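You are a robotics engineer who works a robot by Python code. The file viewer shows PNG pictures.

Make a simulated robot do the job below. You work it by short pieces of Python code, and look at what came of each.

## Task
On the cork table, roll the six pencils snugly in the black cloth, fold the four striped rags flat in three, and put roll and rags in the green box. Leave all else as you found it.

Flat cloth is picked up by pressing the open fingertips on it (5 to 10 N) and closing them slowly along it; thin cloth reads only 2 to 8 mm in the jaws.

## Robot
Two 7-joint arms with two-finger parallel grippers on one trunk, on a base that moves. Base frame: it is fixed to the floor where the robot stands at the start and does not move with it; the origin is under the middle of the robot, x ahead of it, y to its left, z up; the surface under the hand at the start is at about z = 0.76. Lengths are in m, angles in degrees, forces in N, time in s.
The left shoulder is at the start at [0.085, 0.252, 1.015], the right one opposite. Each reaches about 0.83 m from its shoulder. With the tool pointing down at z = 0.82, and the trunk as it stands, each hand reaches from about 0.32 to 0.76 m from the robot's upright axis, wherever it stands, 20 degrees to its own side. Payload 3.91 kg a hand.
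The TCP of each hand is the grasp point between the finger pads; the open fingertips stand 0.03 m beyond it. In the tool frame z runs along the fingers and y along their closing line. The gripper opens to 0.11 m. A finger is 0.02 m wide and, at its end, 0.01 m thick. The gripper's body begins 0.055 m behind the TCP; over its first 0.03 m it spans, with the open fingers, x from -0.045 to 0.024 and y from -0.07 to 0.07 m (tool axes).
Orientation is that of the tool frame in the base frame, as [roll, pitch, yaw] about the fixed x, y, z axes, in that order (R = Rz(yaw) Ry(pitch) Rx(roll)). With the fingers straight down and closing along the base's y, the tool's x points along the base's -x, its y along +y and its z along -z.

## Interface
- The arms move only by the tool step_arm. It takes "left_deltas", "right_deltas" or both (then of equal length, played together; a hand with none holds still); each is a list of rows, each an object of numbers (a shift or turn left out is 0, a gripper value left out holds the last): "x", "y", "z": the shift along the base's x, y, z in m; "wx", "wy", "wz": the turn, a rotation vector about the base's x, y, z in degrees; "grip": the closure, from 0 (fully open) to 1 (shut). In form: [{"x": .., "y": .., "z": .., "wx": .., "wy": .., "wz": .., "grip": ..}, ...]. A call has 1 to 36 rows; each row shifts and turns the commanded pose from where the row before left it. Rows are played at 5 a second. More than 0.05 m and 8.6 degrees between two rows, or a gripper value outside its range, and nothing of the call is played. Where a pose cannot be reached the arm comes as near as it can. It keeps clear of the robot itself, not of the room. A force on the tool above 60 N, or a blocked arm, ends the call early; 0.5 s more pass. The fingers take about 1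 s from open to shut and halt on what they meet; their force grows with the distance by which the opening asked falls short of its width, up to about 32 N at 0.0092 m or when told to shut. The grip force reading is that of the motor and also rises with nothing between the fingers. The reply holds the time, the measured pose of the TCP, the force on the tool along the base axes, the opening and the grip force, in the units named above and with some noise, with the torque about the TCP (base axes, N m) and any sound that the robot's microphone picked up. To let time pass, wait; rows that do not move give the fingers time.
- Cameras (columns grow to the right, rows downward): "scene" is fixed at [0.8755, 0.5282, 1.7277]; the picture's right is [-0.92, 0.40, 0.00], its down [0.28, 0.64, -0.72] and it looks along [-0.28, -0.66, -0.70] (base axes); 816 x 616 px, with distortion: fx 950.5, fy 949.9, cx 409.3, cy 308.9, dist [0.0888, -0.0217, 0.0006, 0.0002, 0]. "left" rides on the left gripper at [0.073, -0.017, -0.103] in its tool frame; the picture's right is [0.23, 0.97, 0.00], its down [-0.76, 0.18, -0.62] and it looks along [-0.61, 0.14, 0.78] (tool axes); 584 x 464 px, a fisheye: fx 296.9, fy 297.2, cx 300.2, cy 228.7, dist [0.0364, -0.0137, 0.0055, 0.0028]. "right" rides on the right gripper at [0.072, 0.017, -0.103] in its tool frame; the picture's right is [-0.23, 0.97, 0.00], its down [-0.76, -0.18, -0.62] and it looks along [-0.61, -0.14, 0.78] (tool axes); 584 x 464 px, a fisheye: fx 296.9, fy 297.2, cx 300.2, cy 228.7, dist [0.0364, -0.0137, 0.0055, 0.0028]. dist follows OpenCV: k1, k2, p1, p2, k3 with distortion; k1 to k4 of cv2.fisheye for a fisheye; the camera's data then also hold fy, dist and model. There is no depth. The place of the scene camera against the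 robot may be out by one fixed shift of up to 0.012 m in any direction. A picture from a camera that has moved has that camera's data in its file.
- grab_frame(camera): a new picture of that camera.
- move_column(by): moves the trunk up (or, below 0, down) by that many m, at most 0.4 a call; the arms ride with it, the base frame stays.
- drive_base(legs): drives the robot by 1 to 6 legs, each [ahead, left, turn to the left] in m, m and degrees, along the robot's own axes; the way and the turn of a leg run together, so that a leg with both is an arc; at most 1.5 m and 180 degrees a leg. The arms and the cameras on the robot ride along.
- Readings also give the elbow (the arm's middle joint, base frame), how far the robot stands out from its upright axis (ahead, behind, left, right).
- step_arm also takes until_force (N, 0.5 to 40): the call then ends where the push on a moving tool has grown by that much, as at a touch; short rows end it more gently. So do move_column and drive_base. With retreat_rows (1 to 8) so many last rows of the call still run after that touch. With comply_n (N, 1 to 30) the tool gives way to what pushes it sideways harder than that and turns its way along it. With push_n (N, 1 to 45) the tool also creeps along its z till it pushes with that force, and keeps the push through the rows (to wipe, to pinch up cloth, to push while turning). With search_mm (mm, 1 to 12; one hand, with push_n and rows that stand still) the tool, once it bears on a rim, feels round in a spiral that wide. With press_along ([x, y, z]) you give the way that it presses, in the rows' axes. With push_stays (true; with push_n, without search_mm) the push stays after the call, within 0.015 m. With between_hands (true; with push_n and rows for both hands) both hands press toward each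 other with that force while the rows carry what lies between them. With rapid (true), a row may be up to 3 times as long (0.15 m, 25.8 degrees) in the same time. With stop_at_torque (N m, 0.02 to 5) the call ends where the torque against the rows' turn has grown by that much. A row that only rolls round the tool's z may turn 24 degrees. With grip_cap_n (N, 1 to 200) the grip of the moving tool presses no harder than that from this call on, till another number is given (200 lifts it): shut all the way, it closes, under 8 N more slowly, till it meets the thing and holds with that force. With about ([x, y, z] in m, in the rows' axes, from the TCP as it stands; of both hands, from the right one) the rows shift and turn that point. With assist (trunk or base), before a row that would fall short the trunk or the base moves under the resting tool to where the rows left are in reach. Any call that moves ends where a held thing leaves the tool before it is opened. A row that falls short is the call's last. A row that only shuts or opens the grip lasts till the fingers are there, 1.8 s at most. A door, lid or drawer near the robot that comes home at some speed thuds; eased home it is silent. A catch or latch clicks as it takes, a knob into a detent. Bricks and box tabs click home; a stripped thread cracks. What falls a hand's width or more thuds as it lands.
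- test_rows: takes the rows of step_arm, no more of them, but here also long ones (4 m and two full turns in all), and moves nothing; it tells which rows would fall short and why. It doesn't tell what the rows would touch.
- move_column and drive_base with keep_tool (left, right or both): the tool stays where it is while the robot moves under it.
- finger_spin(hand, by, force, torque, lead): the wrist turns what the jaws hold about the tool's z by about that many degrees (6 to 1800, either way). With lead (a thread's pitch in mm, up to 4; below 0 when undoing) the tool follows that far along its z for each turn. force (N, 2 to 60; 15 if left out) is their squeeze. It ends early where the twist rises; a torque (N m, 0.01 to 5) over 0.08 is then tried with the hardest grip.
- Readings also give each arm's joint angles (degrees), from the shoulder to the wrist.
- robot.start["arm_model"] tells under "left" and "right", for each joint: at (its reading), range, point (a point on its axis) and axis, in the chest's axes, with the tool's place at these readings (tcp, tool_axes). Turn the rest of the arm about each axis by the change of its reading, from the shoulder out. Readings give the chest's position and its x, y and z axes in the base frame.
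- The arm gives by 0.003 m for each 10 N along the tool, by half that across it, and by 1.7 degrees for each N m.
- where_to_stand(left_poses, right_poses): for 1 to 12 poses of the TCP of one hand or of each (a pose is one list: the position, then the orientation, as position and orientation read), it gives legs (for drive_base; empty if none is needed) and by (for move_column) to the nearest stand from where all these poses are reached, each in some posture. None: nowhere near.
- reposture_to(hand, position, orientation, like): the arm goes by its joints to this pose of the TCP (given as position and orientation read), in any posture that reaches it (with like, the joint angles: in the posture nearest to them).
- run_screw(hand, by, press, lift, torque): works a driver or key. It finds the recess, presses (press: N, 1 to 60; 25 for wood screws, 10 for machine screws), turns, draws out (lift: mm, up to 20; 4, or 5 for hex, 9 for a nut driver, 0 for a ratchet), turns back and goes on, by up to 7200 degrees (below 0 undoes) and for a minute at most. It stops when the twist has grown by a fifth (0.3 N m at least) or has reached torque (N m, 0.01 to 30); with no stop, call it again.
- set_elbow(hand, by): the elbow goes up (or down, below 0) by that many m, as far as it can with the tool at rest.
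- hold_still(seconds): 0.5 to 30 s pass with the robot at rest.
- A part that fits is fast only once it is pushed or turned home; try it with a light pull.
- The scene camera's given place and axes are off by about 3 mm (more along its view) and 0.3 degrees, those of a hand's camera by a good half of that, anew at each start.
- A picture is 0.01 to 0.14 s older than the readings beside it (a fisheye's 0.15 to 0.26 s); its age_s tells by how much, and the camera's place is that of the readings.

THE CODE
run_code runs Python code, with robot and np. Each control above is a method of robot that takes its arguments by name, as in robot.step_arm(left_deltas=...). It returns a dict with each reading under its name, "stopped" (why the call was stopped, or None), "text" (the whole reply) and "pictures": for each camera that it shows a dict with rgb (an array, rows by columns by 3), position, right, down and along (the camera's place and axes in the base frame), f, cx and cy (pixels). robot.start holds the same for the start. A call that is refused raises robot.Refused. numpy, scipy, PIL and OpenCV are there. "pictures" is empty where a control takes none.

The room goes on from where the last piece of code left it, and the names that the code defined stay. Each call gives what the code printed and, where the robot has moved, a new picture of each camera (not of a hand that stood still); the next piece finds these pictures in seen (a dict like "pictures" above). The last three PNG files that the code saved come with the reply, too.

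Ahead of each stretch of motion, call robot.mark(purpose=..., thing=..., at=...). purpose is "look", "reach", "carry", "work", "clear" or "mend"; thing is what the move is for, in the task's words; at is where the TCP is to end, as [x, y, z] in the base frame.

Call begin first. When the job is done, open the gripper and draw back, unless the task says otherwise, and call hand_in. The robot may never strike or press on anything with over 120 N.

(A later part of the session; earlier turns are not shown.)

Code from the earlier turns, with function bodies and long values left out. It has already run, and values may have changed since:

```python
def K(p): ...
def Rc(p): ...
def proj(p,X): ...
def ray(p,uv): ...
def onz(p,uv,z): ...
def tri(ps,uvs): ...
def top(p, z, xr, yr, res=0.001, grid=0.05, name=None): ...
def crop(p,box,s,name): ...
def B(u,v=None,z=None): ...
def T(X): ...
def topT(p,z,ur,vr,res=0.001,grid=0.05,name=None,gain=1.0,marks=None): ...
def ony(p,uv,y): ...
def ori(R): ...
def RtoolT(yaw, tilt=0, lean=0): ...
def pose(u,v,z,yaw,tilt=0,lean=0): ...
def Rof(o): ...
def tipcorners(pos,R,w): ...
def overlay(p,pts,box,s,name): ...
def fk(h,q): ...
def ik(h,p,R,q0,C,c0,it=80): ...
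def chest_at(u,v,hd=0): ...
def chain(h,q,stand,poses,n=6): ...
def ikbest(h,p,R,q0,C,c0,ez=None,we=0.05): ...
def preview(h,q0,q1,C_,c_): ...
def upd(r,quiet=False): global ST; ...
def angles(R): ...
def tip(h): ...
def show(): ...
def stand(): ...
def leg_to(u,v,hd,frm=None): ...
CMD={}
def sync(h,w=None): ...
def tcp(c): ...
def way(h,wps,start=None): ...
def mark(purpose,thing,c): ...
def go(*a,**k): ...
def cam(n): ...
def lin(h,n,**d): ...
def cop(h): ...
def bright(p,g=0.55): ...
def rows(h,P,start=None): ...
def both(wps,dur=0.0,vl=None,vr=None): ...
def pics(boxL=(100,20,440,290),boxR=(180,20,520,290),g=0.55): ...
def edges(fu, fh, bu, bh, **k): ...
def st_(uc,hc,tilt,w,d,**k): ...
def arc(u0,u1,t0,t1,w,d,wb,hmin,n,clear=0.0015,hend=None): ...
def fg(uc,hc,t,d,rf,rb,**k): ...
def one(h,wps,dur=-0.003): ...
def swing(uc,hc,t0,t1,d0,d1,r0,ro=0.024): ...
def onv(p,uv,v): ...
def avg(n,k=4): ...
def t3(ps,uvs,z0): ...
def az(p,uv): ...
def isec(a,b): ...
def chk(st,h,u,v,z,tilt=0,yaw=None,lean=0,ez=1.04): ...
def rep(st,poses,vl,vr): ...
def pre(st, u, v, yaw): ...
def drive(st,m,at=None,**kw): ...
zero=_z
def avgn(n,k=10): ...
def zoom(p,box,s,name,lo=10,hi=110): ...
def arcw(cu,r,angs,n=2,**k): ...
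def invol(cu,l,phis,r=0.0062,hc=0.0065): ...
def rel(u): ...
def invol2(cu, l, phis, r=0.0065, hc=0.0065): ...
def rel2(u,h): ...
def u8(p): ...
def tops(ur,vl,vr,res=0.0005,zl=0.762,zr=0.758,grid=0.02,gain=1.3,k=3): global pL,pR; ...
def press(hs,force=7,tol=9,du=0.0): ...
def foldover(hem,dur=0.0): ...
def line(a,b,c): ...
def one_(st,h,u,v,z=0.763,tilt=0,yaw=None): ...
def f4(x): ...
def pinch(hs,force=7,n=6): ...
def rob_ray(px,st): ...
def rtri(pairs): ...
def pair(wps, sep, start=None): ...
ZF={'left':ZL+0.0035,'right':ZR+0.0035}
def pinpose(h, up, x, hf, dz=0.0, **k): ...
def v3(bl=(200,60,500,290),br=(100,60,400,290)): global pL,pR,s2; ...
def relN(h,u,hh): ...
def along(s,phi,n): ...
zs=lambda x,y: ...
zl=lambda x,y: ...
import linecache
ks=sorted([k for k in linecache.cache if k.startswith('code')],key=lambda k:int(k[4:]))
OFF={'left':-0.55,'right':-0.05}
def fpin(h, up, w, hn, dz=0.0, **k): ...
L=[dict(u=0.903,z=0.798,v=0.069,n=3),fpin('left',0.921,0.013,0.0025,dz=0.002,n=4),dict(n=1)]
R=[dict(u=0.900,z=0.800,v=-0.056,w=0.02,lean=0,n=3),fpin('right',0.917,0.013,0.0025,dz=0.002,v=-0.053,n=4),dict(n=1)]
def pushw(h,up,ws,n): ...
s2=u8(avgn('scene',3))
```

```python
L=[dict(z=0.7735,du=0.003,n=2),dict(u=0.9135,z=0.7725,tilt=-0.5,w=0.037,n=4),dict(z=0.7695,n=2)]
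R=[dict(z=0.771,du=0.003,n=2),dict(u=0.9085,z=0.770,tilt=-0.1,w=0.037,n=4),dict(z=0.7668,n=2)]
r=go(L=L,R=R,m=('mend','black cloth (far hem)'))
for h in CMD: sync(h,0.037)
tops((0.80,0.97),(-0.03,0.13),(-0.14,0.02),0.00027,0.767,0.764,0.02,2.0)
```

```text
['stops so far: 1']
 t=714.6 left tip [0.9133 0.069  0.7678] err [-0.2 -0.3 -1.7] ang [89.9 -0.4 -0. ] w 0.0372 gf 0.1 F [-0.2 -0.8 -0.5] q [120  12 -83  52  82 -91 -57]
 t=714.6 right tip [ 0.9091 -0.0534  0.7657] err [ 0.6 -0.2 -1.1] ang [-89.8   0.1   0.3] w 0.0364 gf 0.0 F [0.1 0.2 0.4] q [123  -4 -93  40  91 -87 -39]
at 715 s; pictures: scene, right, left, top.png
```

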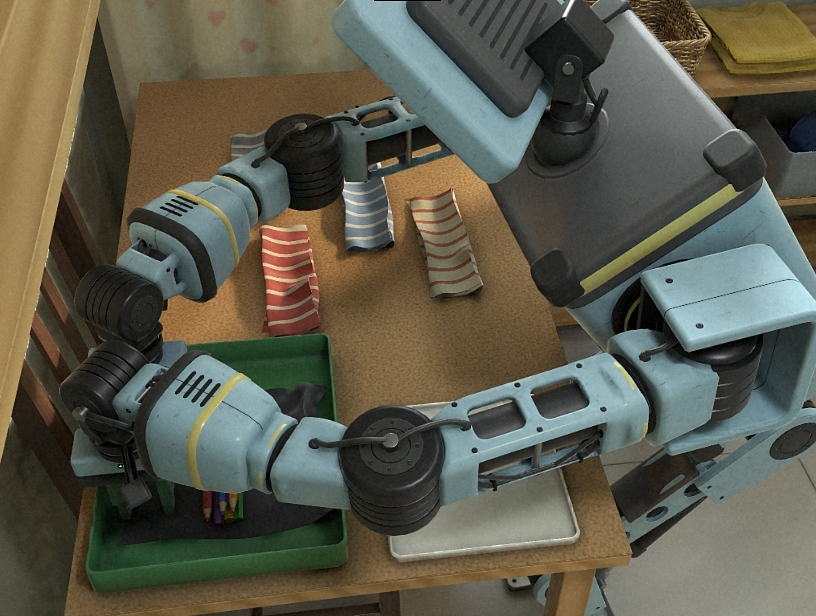

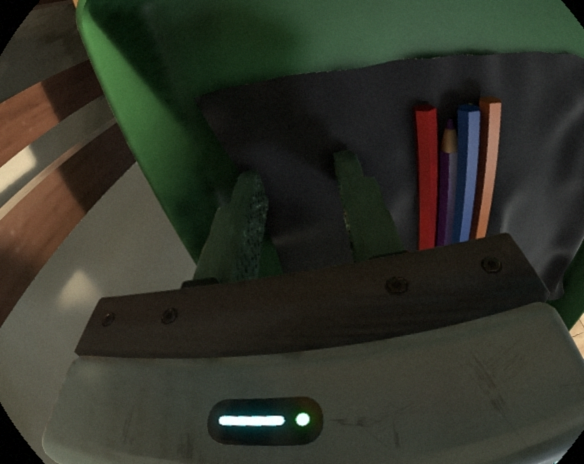

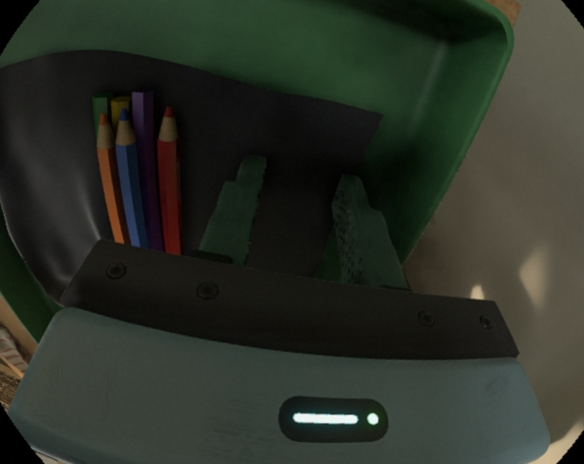

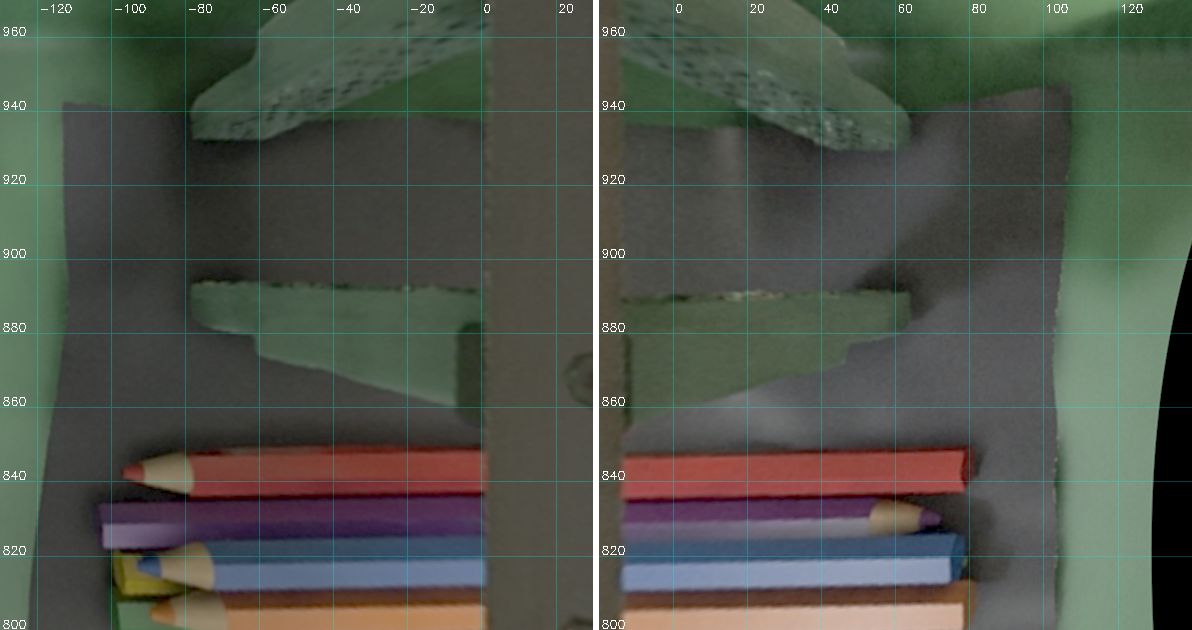

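```python
mark('mend','black cloth (far hem)',CMD['left'])
press(('left','right'),6,tol=15)
r=pinch(('left','right'),6)
tops((0.79,0.97),(-0.03,0.13),(-0.14,0.02),0.00027,0.772,0.769,0.02,2.0)
s2=u8(avgn('scene',3)); zoom(s2,(110,460,260,560),8,'s.png',0,160)
```

```text
['stops so far: 1']
cop {'left': array([12.7,  3.2]), 'right': array([15.1, -6.1])} [4.3, 6.3]
   ['stops so far: 1']
cop {'left': array([9.4, 3.5]), 'right': array([-9.1, -6.3])} [5.4, 7.3]
   ['stops so far: 1']
 t=744.2 left tip [0.9136 0.0688 0.767 ] err [0. 0. 0.] ang [89.9 -0.7 -0.1] w 0.0044 gf 3.1 F [-0.2 -1.2  5.1] q [119  12 -83  52  82 -91 -58]
 t=744.2 right tip [ 0.9086 -0.0537  0.7645] err [0. 0. 0.] ang [-89.8  -0.6   0.2] w 0.0018 gf 32.5 F [0.8 0.1 7.2] q [122  -4 -91  41  89 -87 -38]
at 744 s; pictures: scene, right, left, top.png, s.png
```

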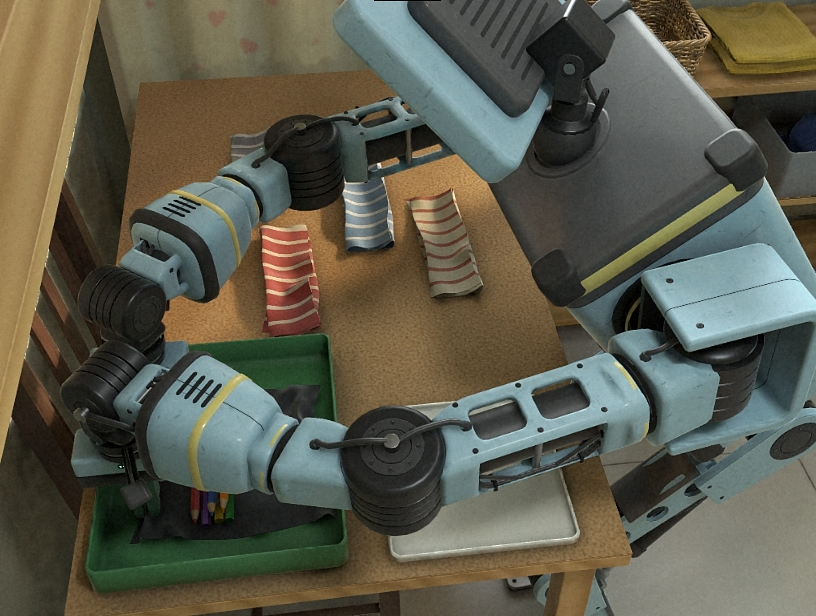

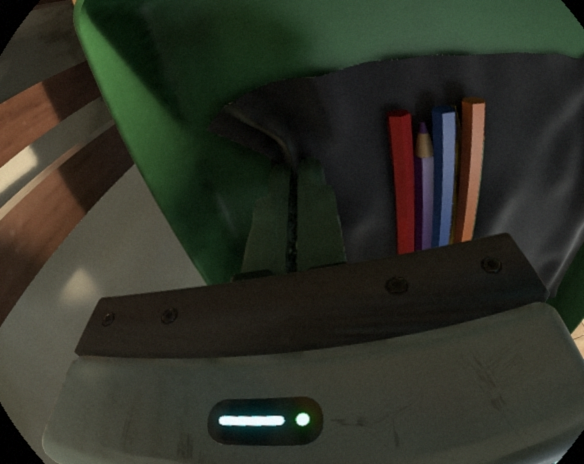

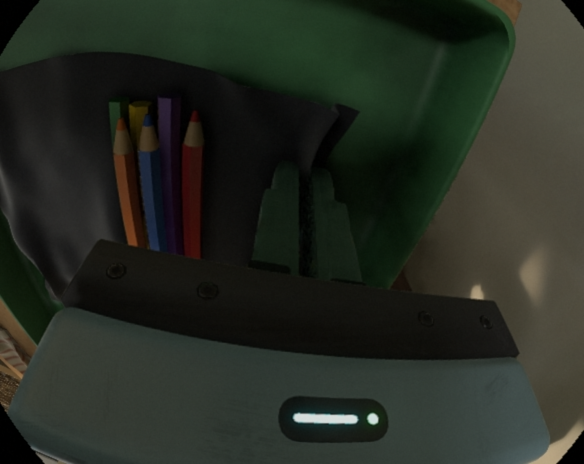

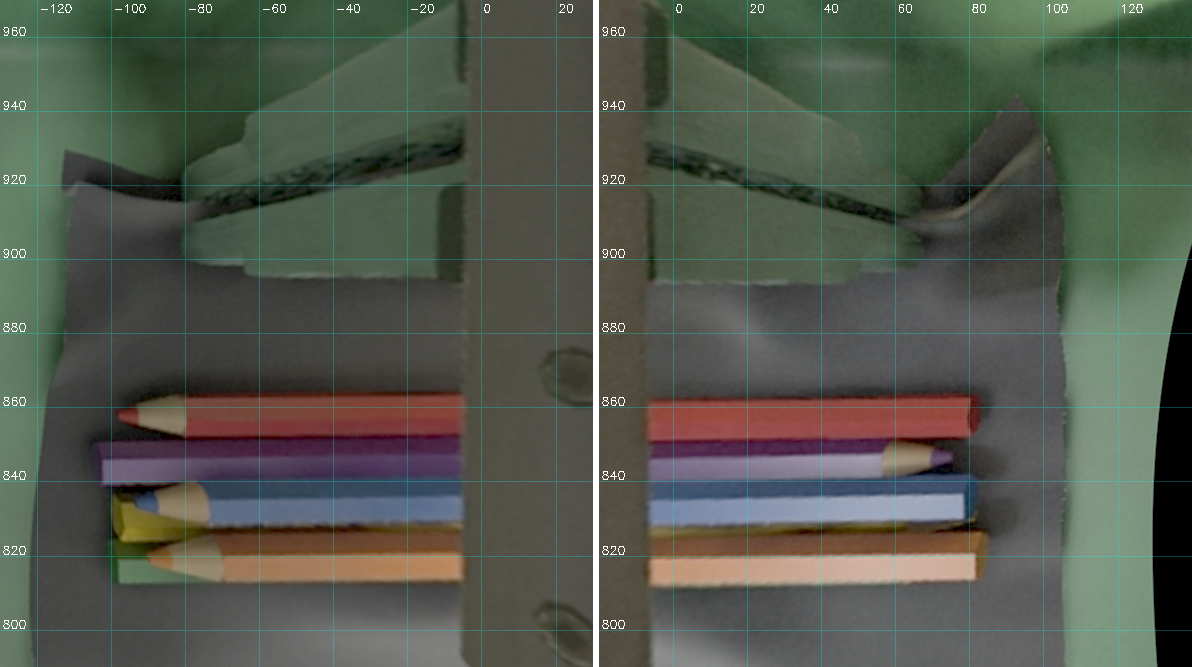

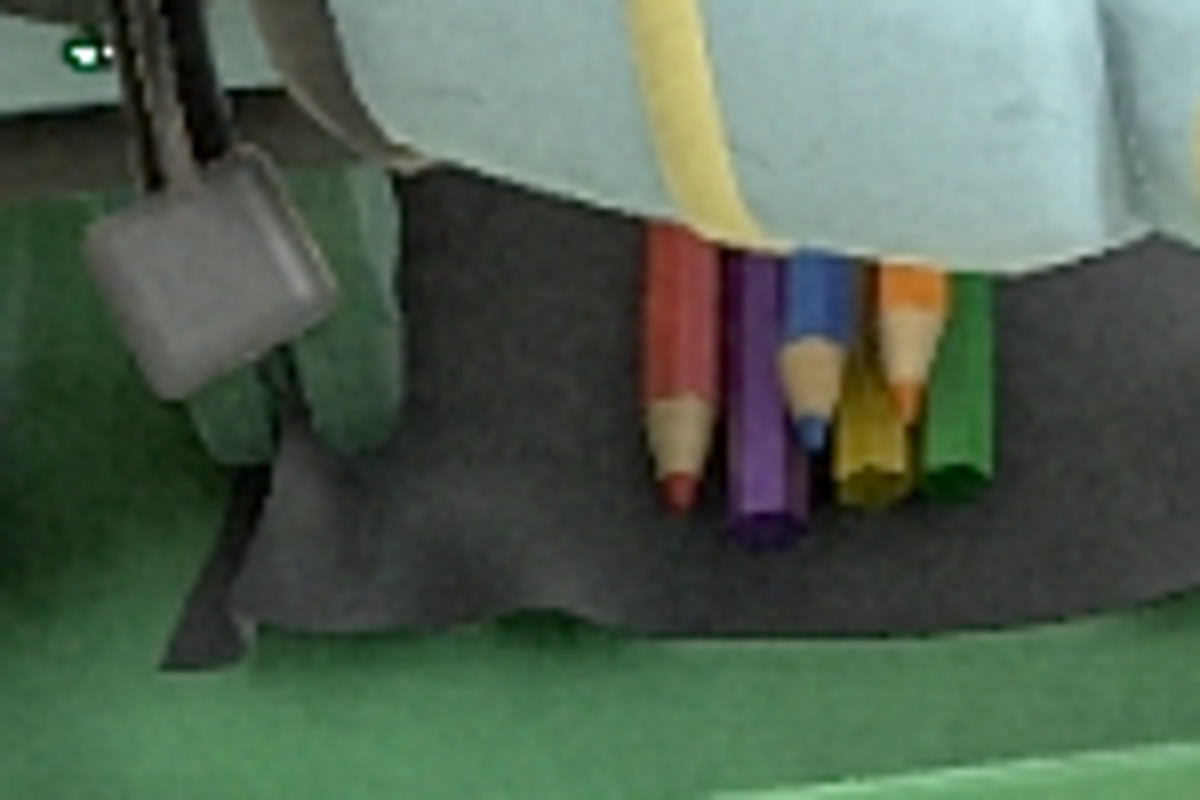

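```python
ZF['left']=0.7670; ZF['right']=0.7643
def invol3(cu,l,phis,r=0.0065,hc=0.0060):
    out=[]
    for p in phis:
        a=np.radians(p)
        if p<=152: c=np.array([cu,hc]); rem=l-r*a
        else: c=np.array([cu-0.0185,hc+0.010]); rem=l-r*a-0.021
        out.append(c+r*np.array([np.sin(a),-np.cos(a)])+rem*np.array([np.cos(a),np.sin(a)]))
    return out
for h in CMD: CMD[h][2]-=0.0022; CMD[h][6]=0.0
ph=(12,35,60,90,120,140,153); tl=(0,-3,-8,-15,-24,-31,-35)
L=[dict(u=q[0],z=ZF['left']+q[1],tilt=t,n=2) for q,t in zip(invol3(0.8575,0.057,ph),tl)]+[dict(n=1)]
R=[dict(u=q[0],z=ZF['right']+q[1],tilt=t,n=2) for q,t in zip(invol3(0.857,0.0535,ph),tl)]+[dict(n=1)]
print([np.round([w['u'],w['z']-ZF['left']],4) for w in L[:-1]]); print([np.round([w['u'],w['z']-ZF['right']],4) for w in R[:-1]])
go(L=L,R=R,test=True)
r=go(L=L,R=R,m=('work','roll the pencils in the black cloth'))
pL=u8(avgn('left',2)); zoom(pL,(180,30,460,290),3,'l.png',0,120)
pR=u8(avgn('right',2)); zoom(pR,(130,30,410,290),3,'r.png',0,130)
s2=u8(avgn('scene',2)); zoom(s2,(130,460,280,560),8,'s.png',0,160)
```

```text
[array([0.9133, 0.0112]), array([0.9047, 0.0311]), array([0.8882, 0.0462]), array([0.864 , 0.0528]), array([0.8414, 0.0468]), array([0.8302, 0.0374]), array([0.8253, 0.0303])]
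[array([0.9094, 0.0105]), array([0.9013, 0.0291]), array([0.886 , 0.0432]), array([0.8635, 0.0493]), array([0.8427, 0.0438]), array([0.8324, 0.0352]), array([0.828 , 0.0287])]
every row is in reach
   ['stops so far: 1']
 t=747.6 left tip [0.825  0.0691 0.7953] err [-0.4  0.3 -1.9] ang [ 90.1 -34.6   0.2] w 0.0018 gf 32.0 F [-0.1 -1.  -0.3] q [116  38 -86 116  50 -80 -18]
 t=747.6 right tip [ 0.8285 -0.0533  0.7918] err [ 0.5  0.4 -1.1] ang [-89.8 -34.7   0.3] w 0.0018 gf 31.6 F [ 0.5  0.2 -0.2] q [ 130   10 -102  100   58  -83   12]
at 748 s; pictures: scene, right, left, l.png, r.png, s.png
```

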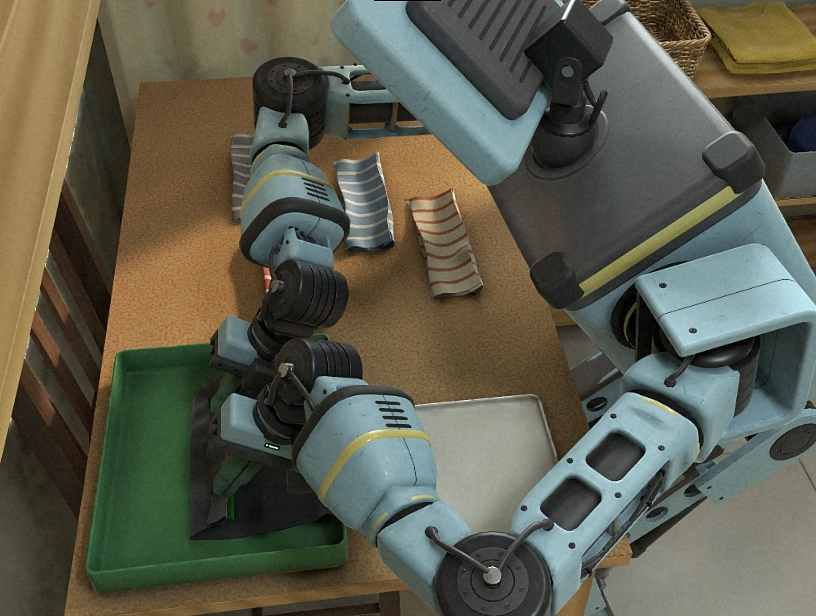

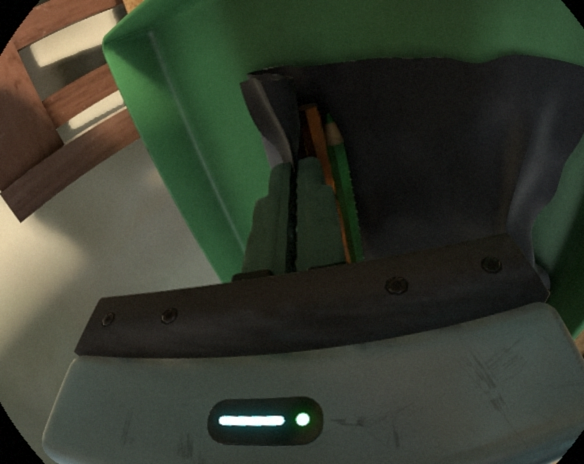

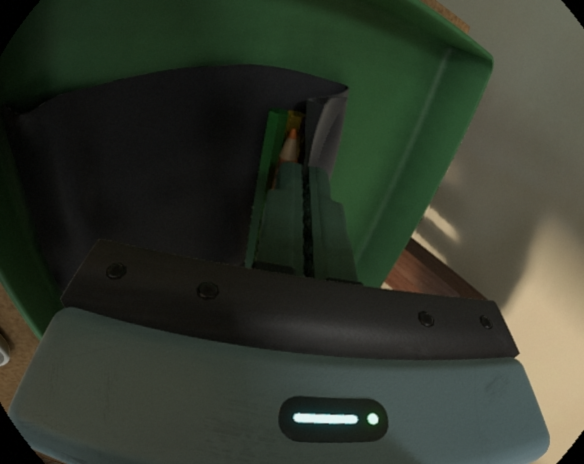

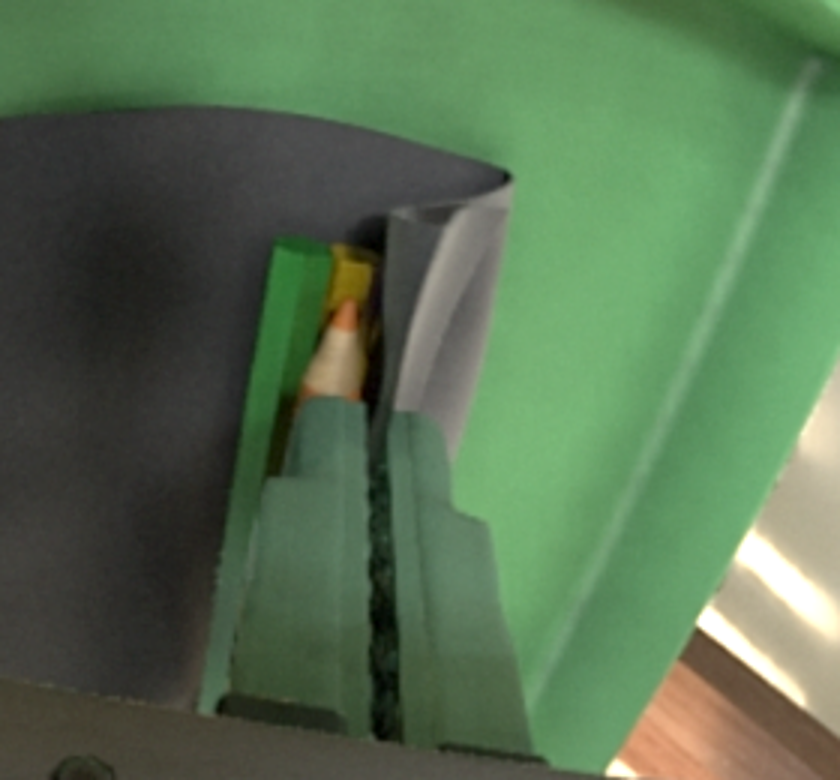

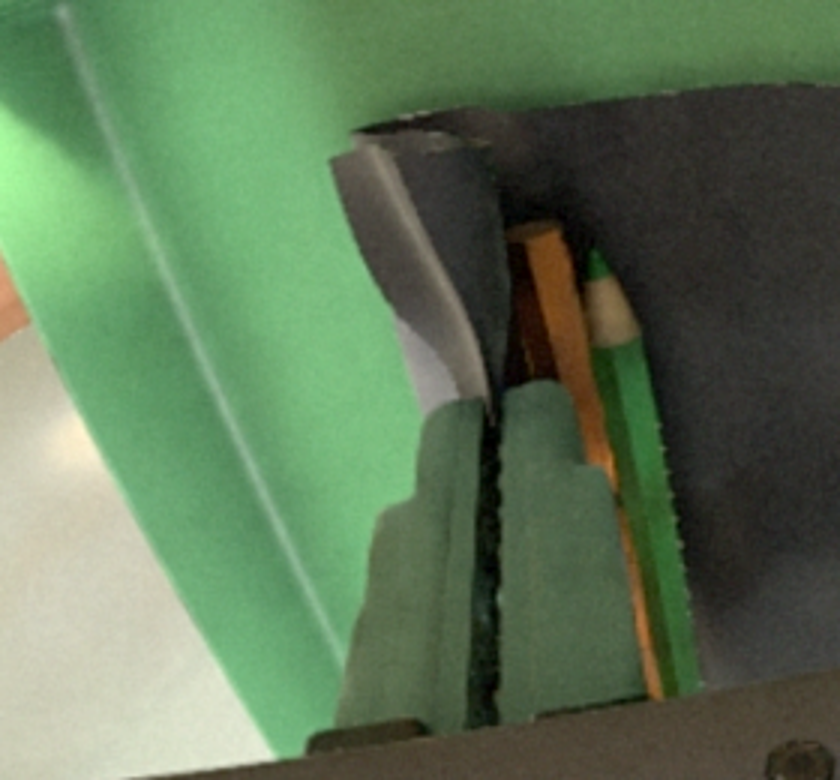

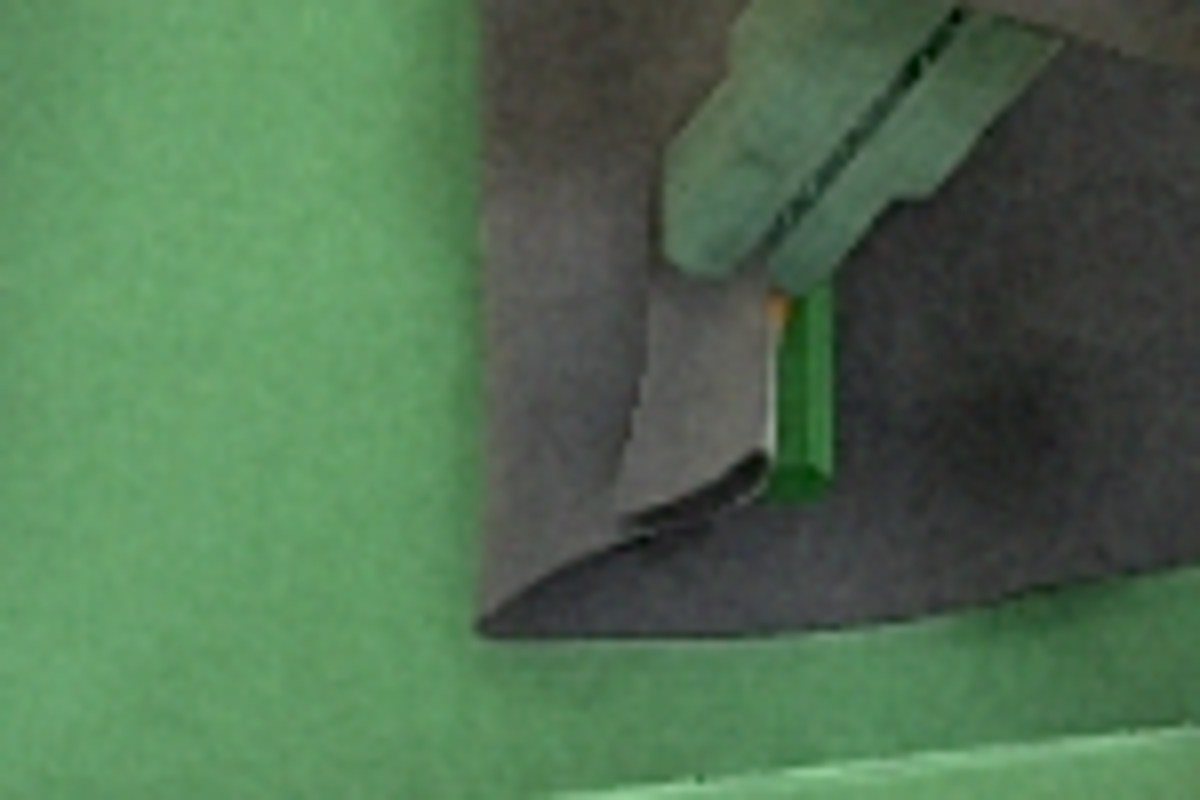

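```python
for h in CMD: sync(h,0.0)
def E(h,*a,**k):
    e=edges(*a,**k); e['z']=ZF[h]+e.pop('h'); e['tilt']+=OFF[h]; return e
def relF(h,u): return [E(h,u-0.001,0.0275,u+0.010,0.035,n=3),E(h,u-0.014,0.0275,u+0.016,0.035,n=5),E(h,u-0.034,0.0255,u+0.018,0.029,n=4),dict(n=2)]
L=[dict(u=0.820,z=ZF['left']+0.0295,n=3)]+relF('left',0.820)
R=[dict(u=0.822,z=ZF['right']+0.0295,n=3)]+relF('right',0.822)
r=go(L=L[:1]+[dict(n=1)],R=R[:1]+[dict(n=1)],m=('work','roll the pencils in the black cloth'))
for h in CMD: CMD[h][6]=0.0018
r=go(L=L[1:],R=R[1:])
pL=u8(avgn('left',2)); zoom(pL,(180,30,460,290),3,'l.png',0,120)
pR=u8(avgn('right',2)); zoom(pR,(130,30,410,290),3,'r.png',0,130)
s2=u8(avgn('scene',2)); zoom(s2,(130,460,280,560),8,'s.png',0,160)
```

```text
['stops so far: 1']
 t=748.5 left tip [0.82   0.0686 0.7963] err [-0.  -0.5 -0.2] ang [ 90.1 -34.5   0.2] w 0.0018 gf 32.0 F [-0.1 -1.1 -0.5] q [116  39 -86 116  50 -81 -17]
 t=748.5 right tip [ 0.822  -0.0536  0.793 ] err [ 0.  -0.3 -0.8] ang [-89.9 -34.7   0.3] w 0.0018 gf 32.3 F [0.6 0.1 0. ] q [ 130   10 -102  101   58  -84   13]
   ['stops so far: 1']
 t=751.8 left tip [0.8117 0.0689 0.7938] err [-0.3 -0.2 -0.5] ang [90.  -4.5  0.2] w 0.0528 gf 0.0 F [ 0.3 -1.  -0.2] q [120  30 -83  93  82 -93 -34]
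 t=751.8 right tip [ 0.8136 -0.0538  0.7915] err [-0.4 -0.5 -0.1] ang [-89.8  -4.    0.3] w 0.0523 gf 0.1 F [0.5 0.1 0.2] q [126   9 -92  80  88 -87 -12]
at 752 s; pictures: scene, right, left, l.png, r.png, s.png
```

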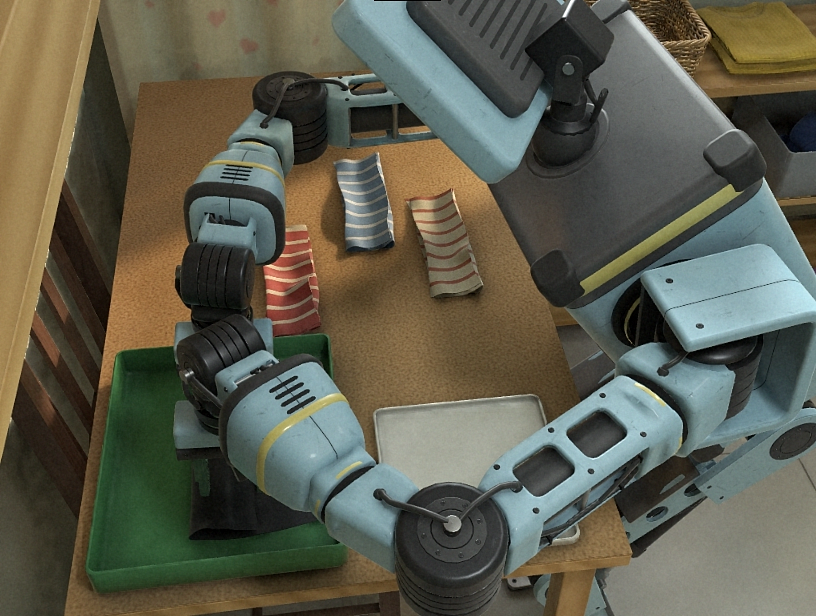

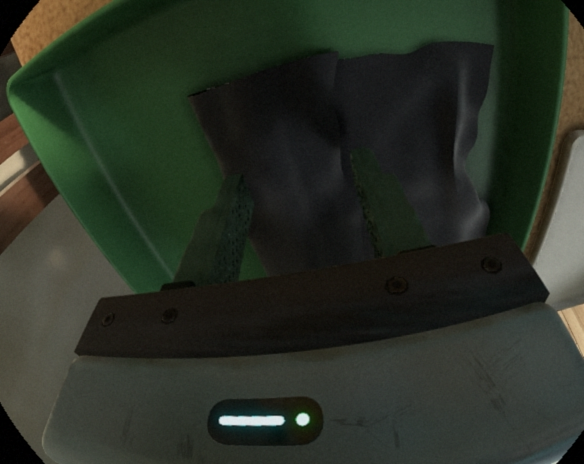

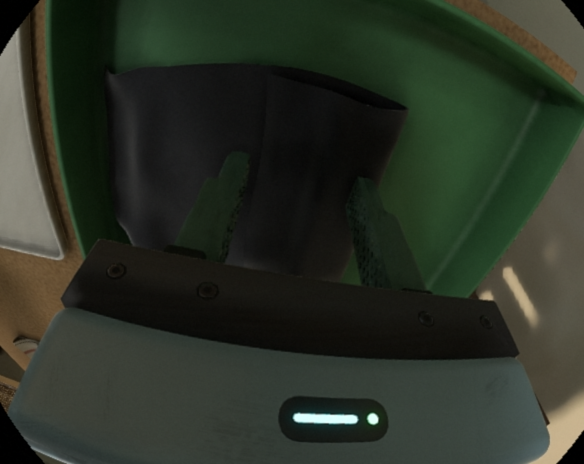

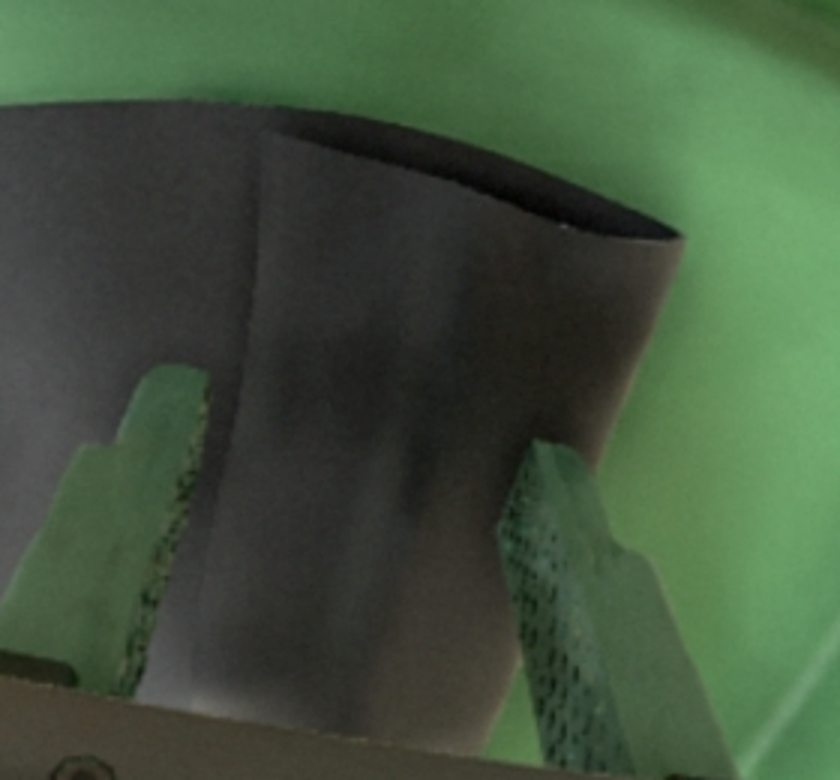

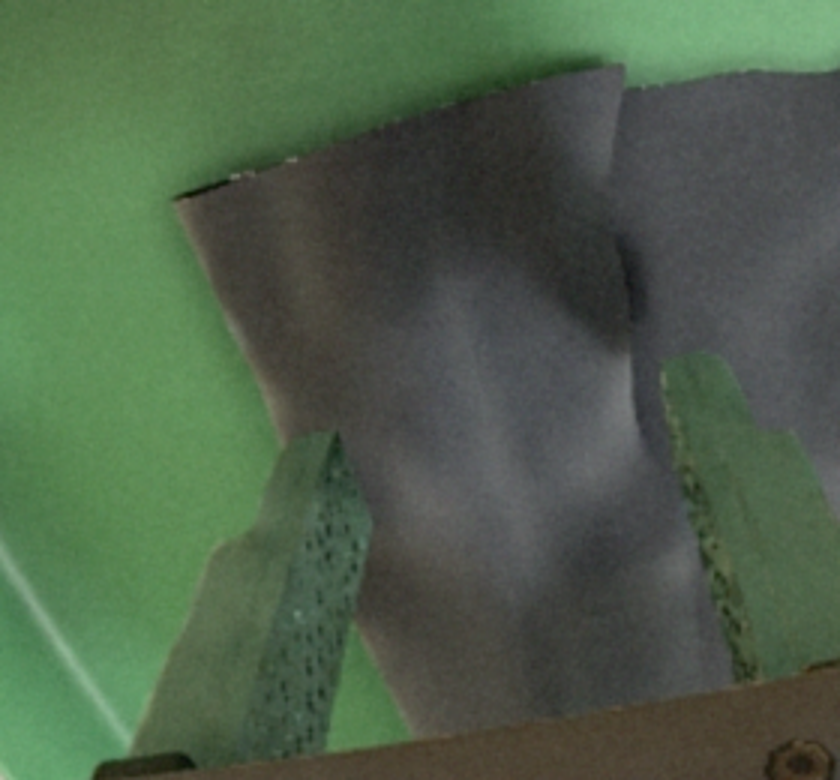

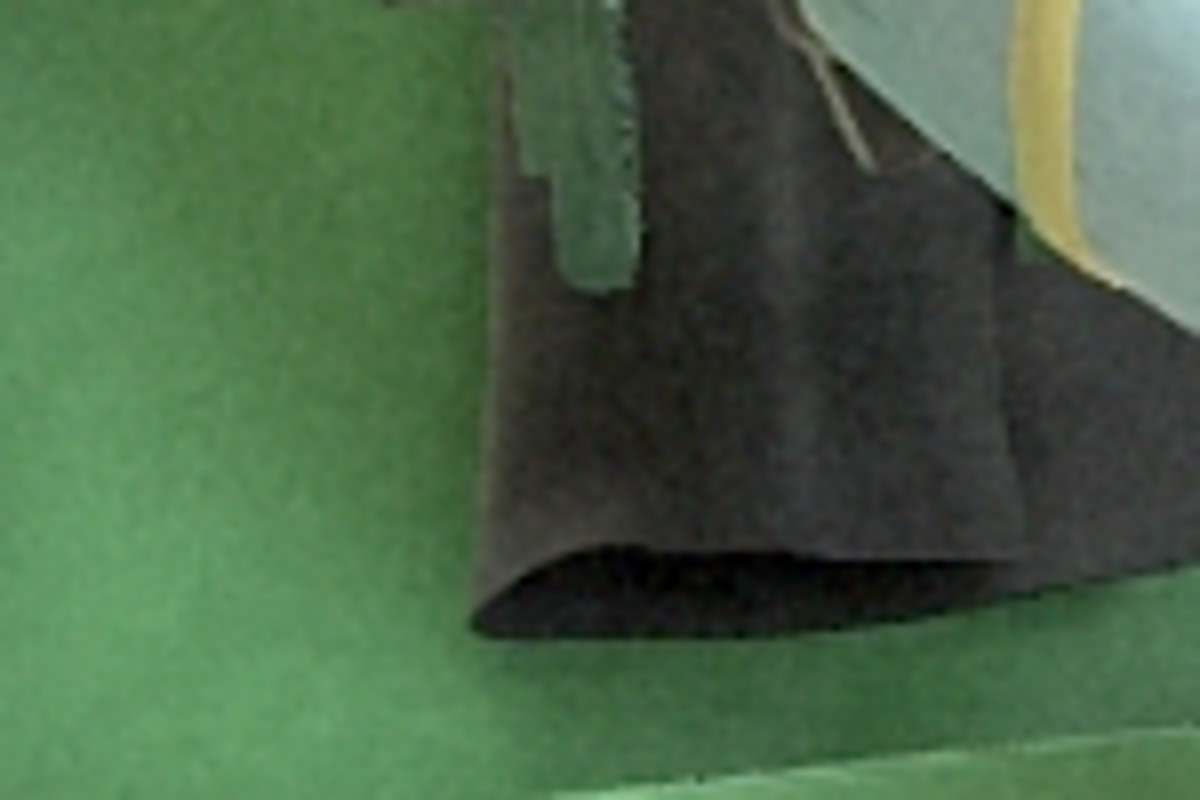

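```python
tops((0.68,0.89),(-0.03,0.14),(-0.14,0.03),0.00027,0.767,0.764,0.02,2.2)
zoom(pR,(340,20,584,290),3,'r.png',0,110); zoom(pL,(40,30,280,290),3,'l.png',0,80)
```

```text
at 752 s; pictures: top.png, r.png, l.png
```

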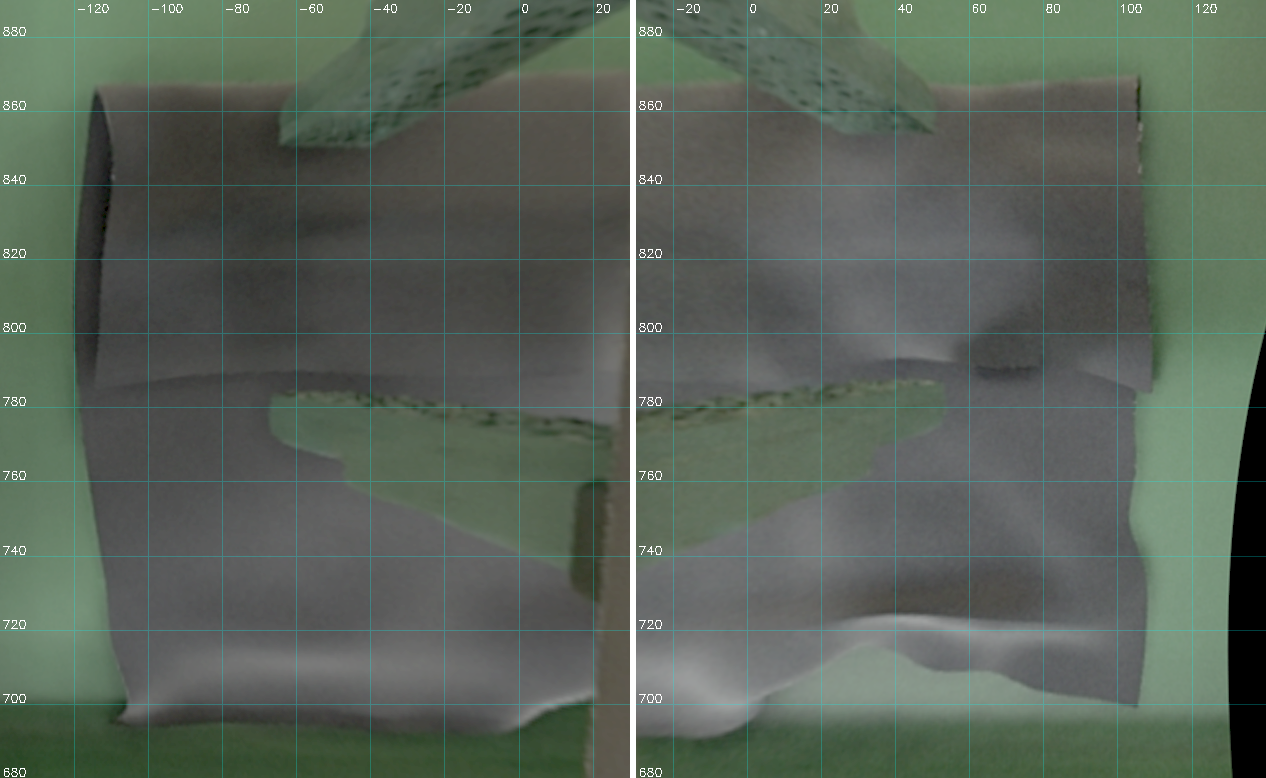

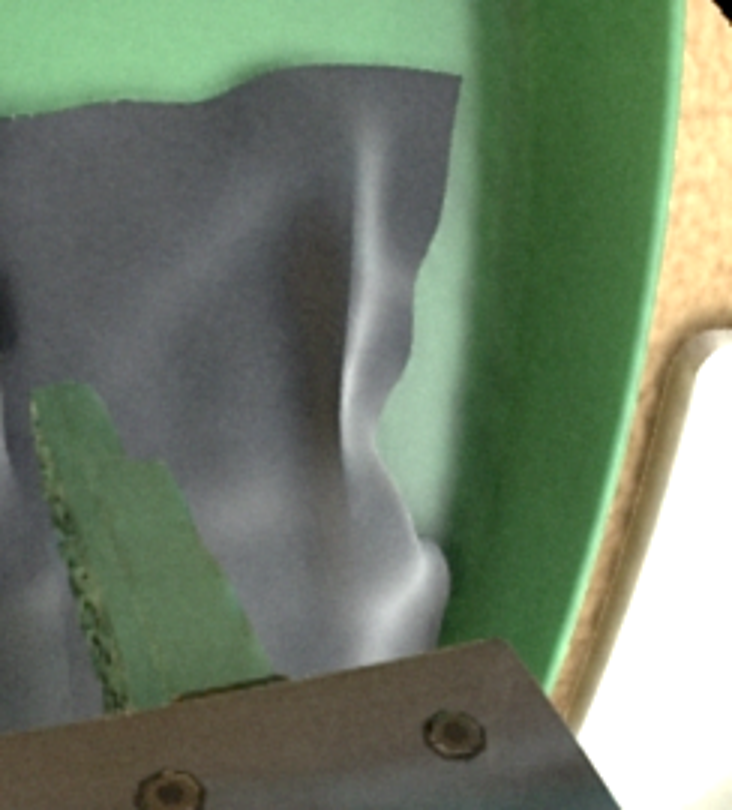

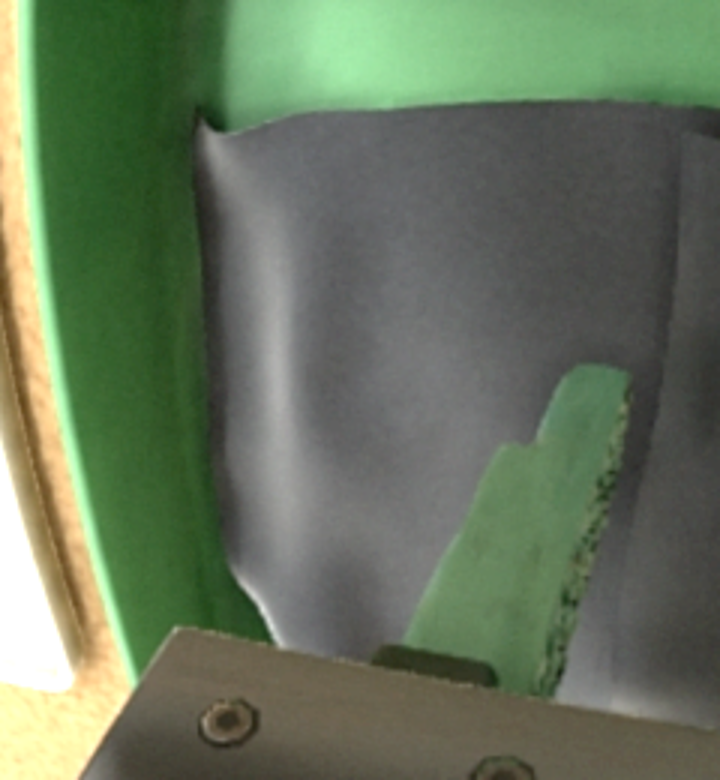

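```python
L=[dict(u=0.790,z=0.801,w=0.045,n=2),dict(u=0.745,z=0.797,v=0.066,tilt=-0.6,w=0.037,n=3),dict(u=0.7325,z=0.783,n=2),dict(z=0.7695,n=3)]
R=[dict(u=0.790,z=0.799,w=0.045,n=2),dict(u=0.747,z=0.795,v=-0.055,tilt=-0.3,w=0.037,n=3),dict(u=0.734,z=0.781,n=2),dict(z=0.7665,n=3)]
go(L=L,R=R,test=True)
r=go(L=L,R=R,m=('reach','black cloth (near hem)'))
tops((0.68,0.89),(-0.03,0.14),(-0.14,0.03),0.00027,0.767,0.764,0.02,2.2)
```

```text
every row is in reach
   ['stops so far: 1']
 t=754.2 left tip [0.7323 0.0658 0.7689] err [-0.2 -0.2 -0.6] ang [89.9 -0.9  0.4] w 0.0359 gf 0.2 F [-0. -1.  0.] q [115  35 -83 109  82 -94 -24]
 t=754.2 right tip [ 0.7335 -0.0556  0.7657] err [-0.5 -0.6 -0.8] ang [-89.9  -0.5   0.2] w 0.0382 gf 0.1 F [0.3 0.5 0.1] q [124  11 -93  95  88 -86   1]
at 754 s; pictures: scene, right, left, top.png
```

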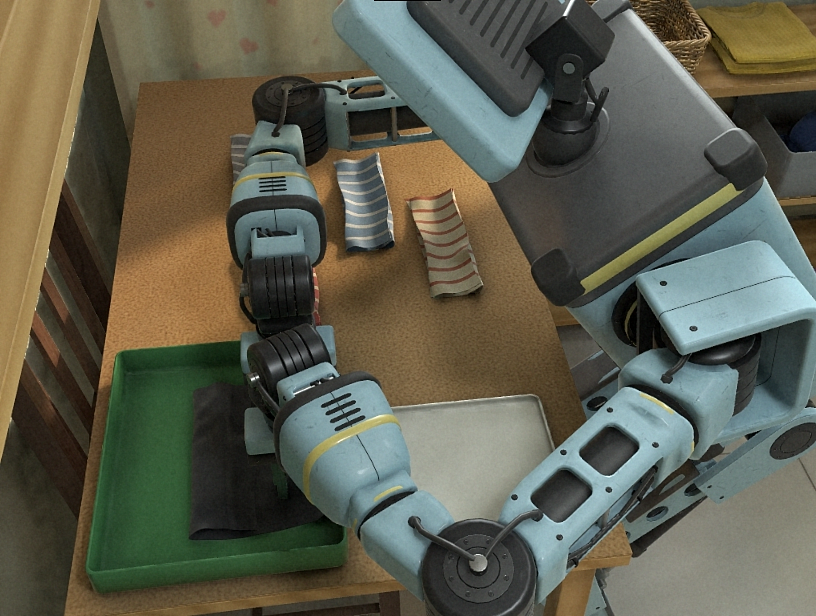

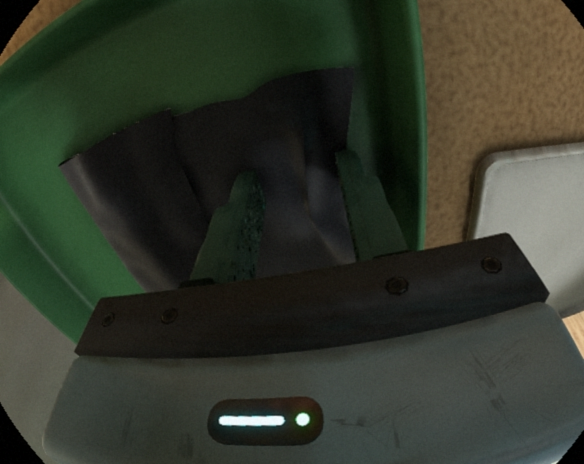

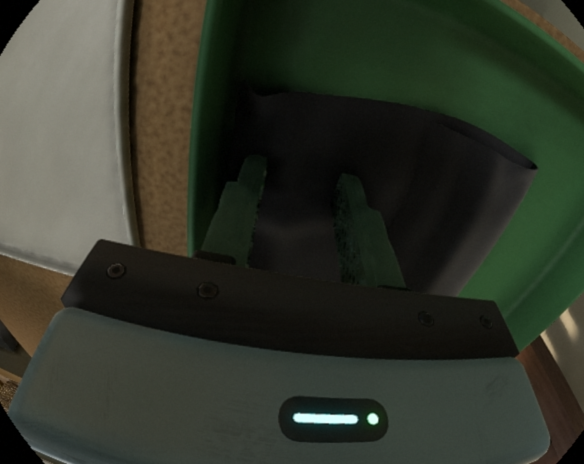

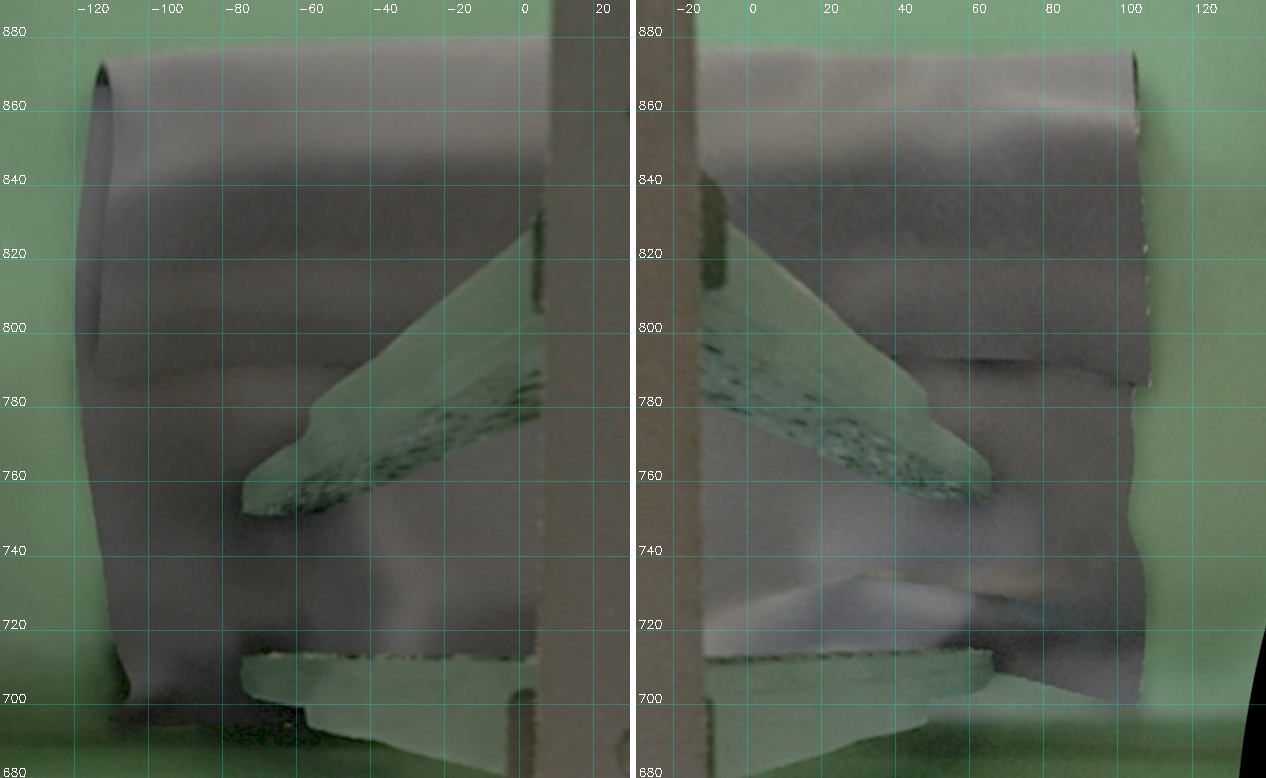

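```python
for h in CMD: sync(h,0.037)
mark('work','roll the pencils in the black cloth',CMD['left'])
press(('left','right'),6,tol=17)
r=pinch(('left','right'),6)
tops((0.68,0.89),(-0.03,0.14),(-0.14,0.03),0.00027,0.767,0.764,0.02,2.2)
s2=u8(avgn('scene',2)); zoom(s2,(170,450,350,570),6,'s.png',0,120)
```

```text
['stops so far: 1']
cop {'left': array([-22.6, -12.9]), 'right': array([-13.9,  -7.3])} [6.1, 6.3]
   ['stops so far: 1']
cop {'left': array([-11.2, -12.5]), 'right': array([-16.7, -10.6])} [5.7, 6.1]
   ['stops so far: 1']
 t=760.5 left tip [0.7323 0.0657 0.7665] err [0. 0. 0.] ang [90.1 -0.4  0. ] w 0.0018 gf 32.2 F [ 0.6 -1.9  5.8] q [115  35 -82 108  82 -94 -24]
 t=760.5 right tip [ 0.7337 -0.0548  0.7631] err [0. 0. 0.] ang [-89.9  -0.6   0.4] w 0.0018 gf 31.7 F [-0.   0.4  5.8] q [123  11 -93  95  87 -86   1]
at 761 s; pictures: scene, right, left, top.png, s.png
```

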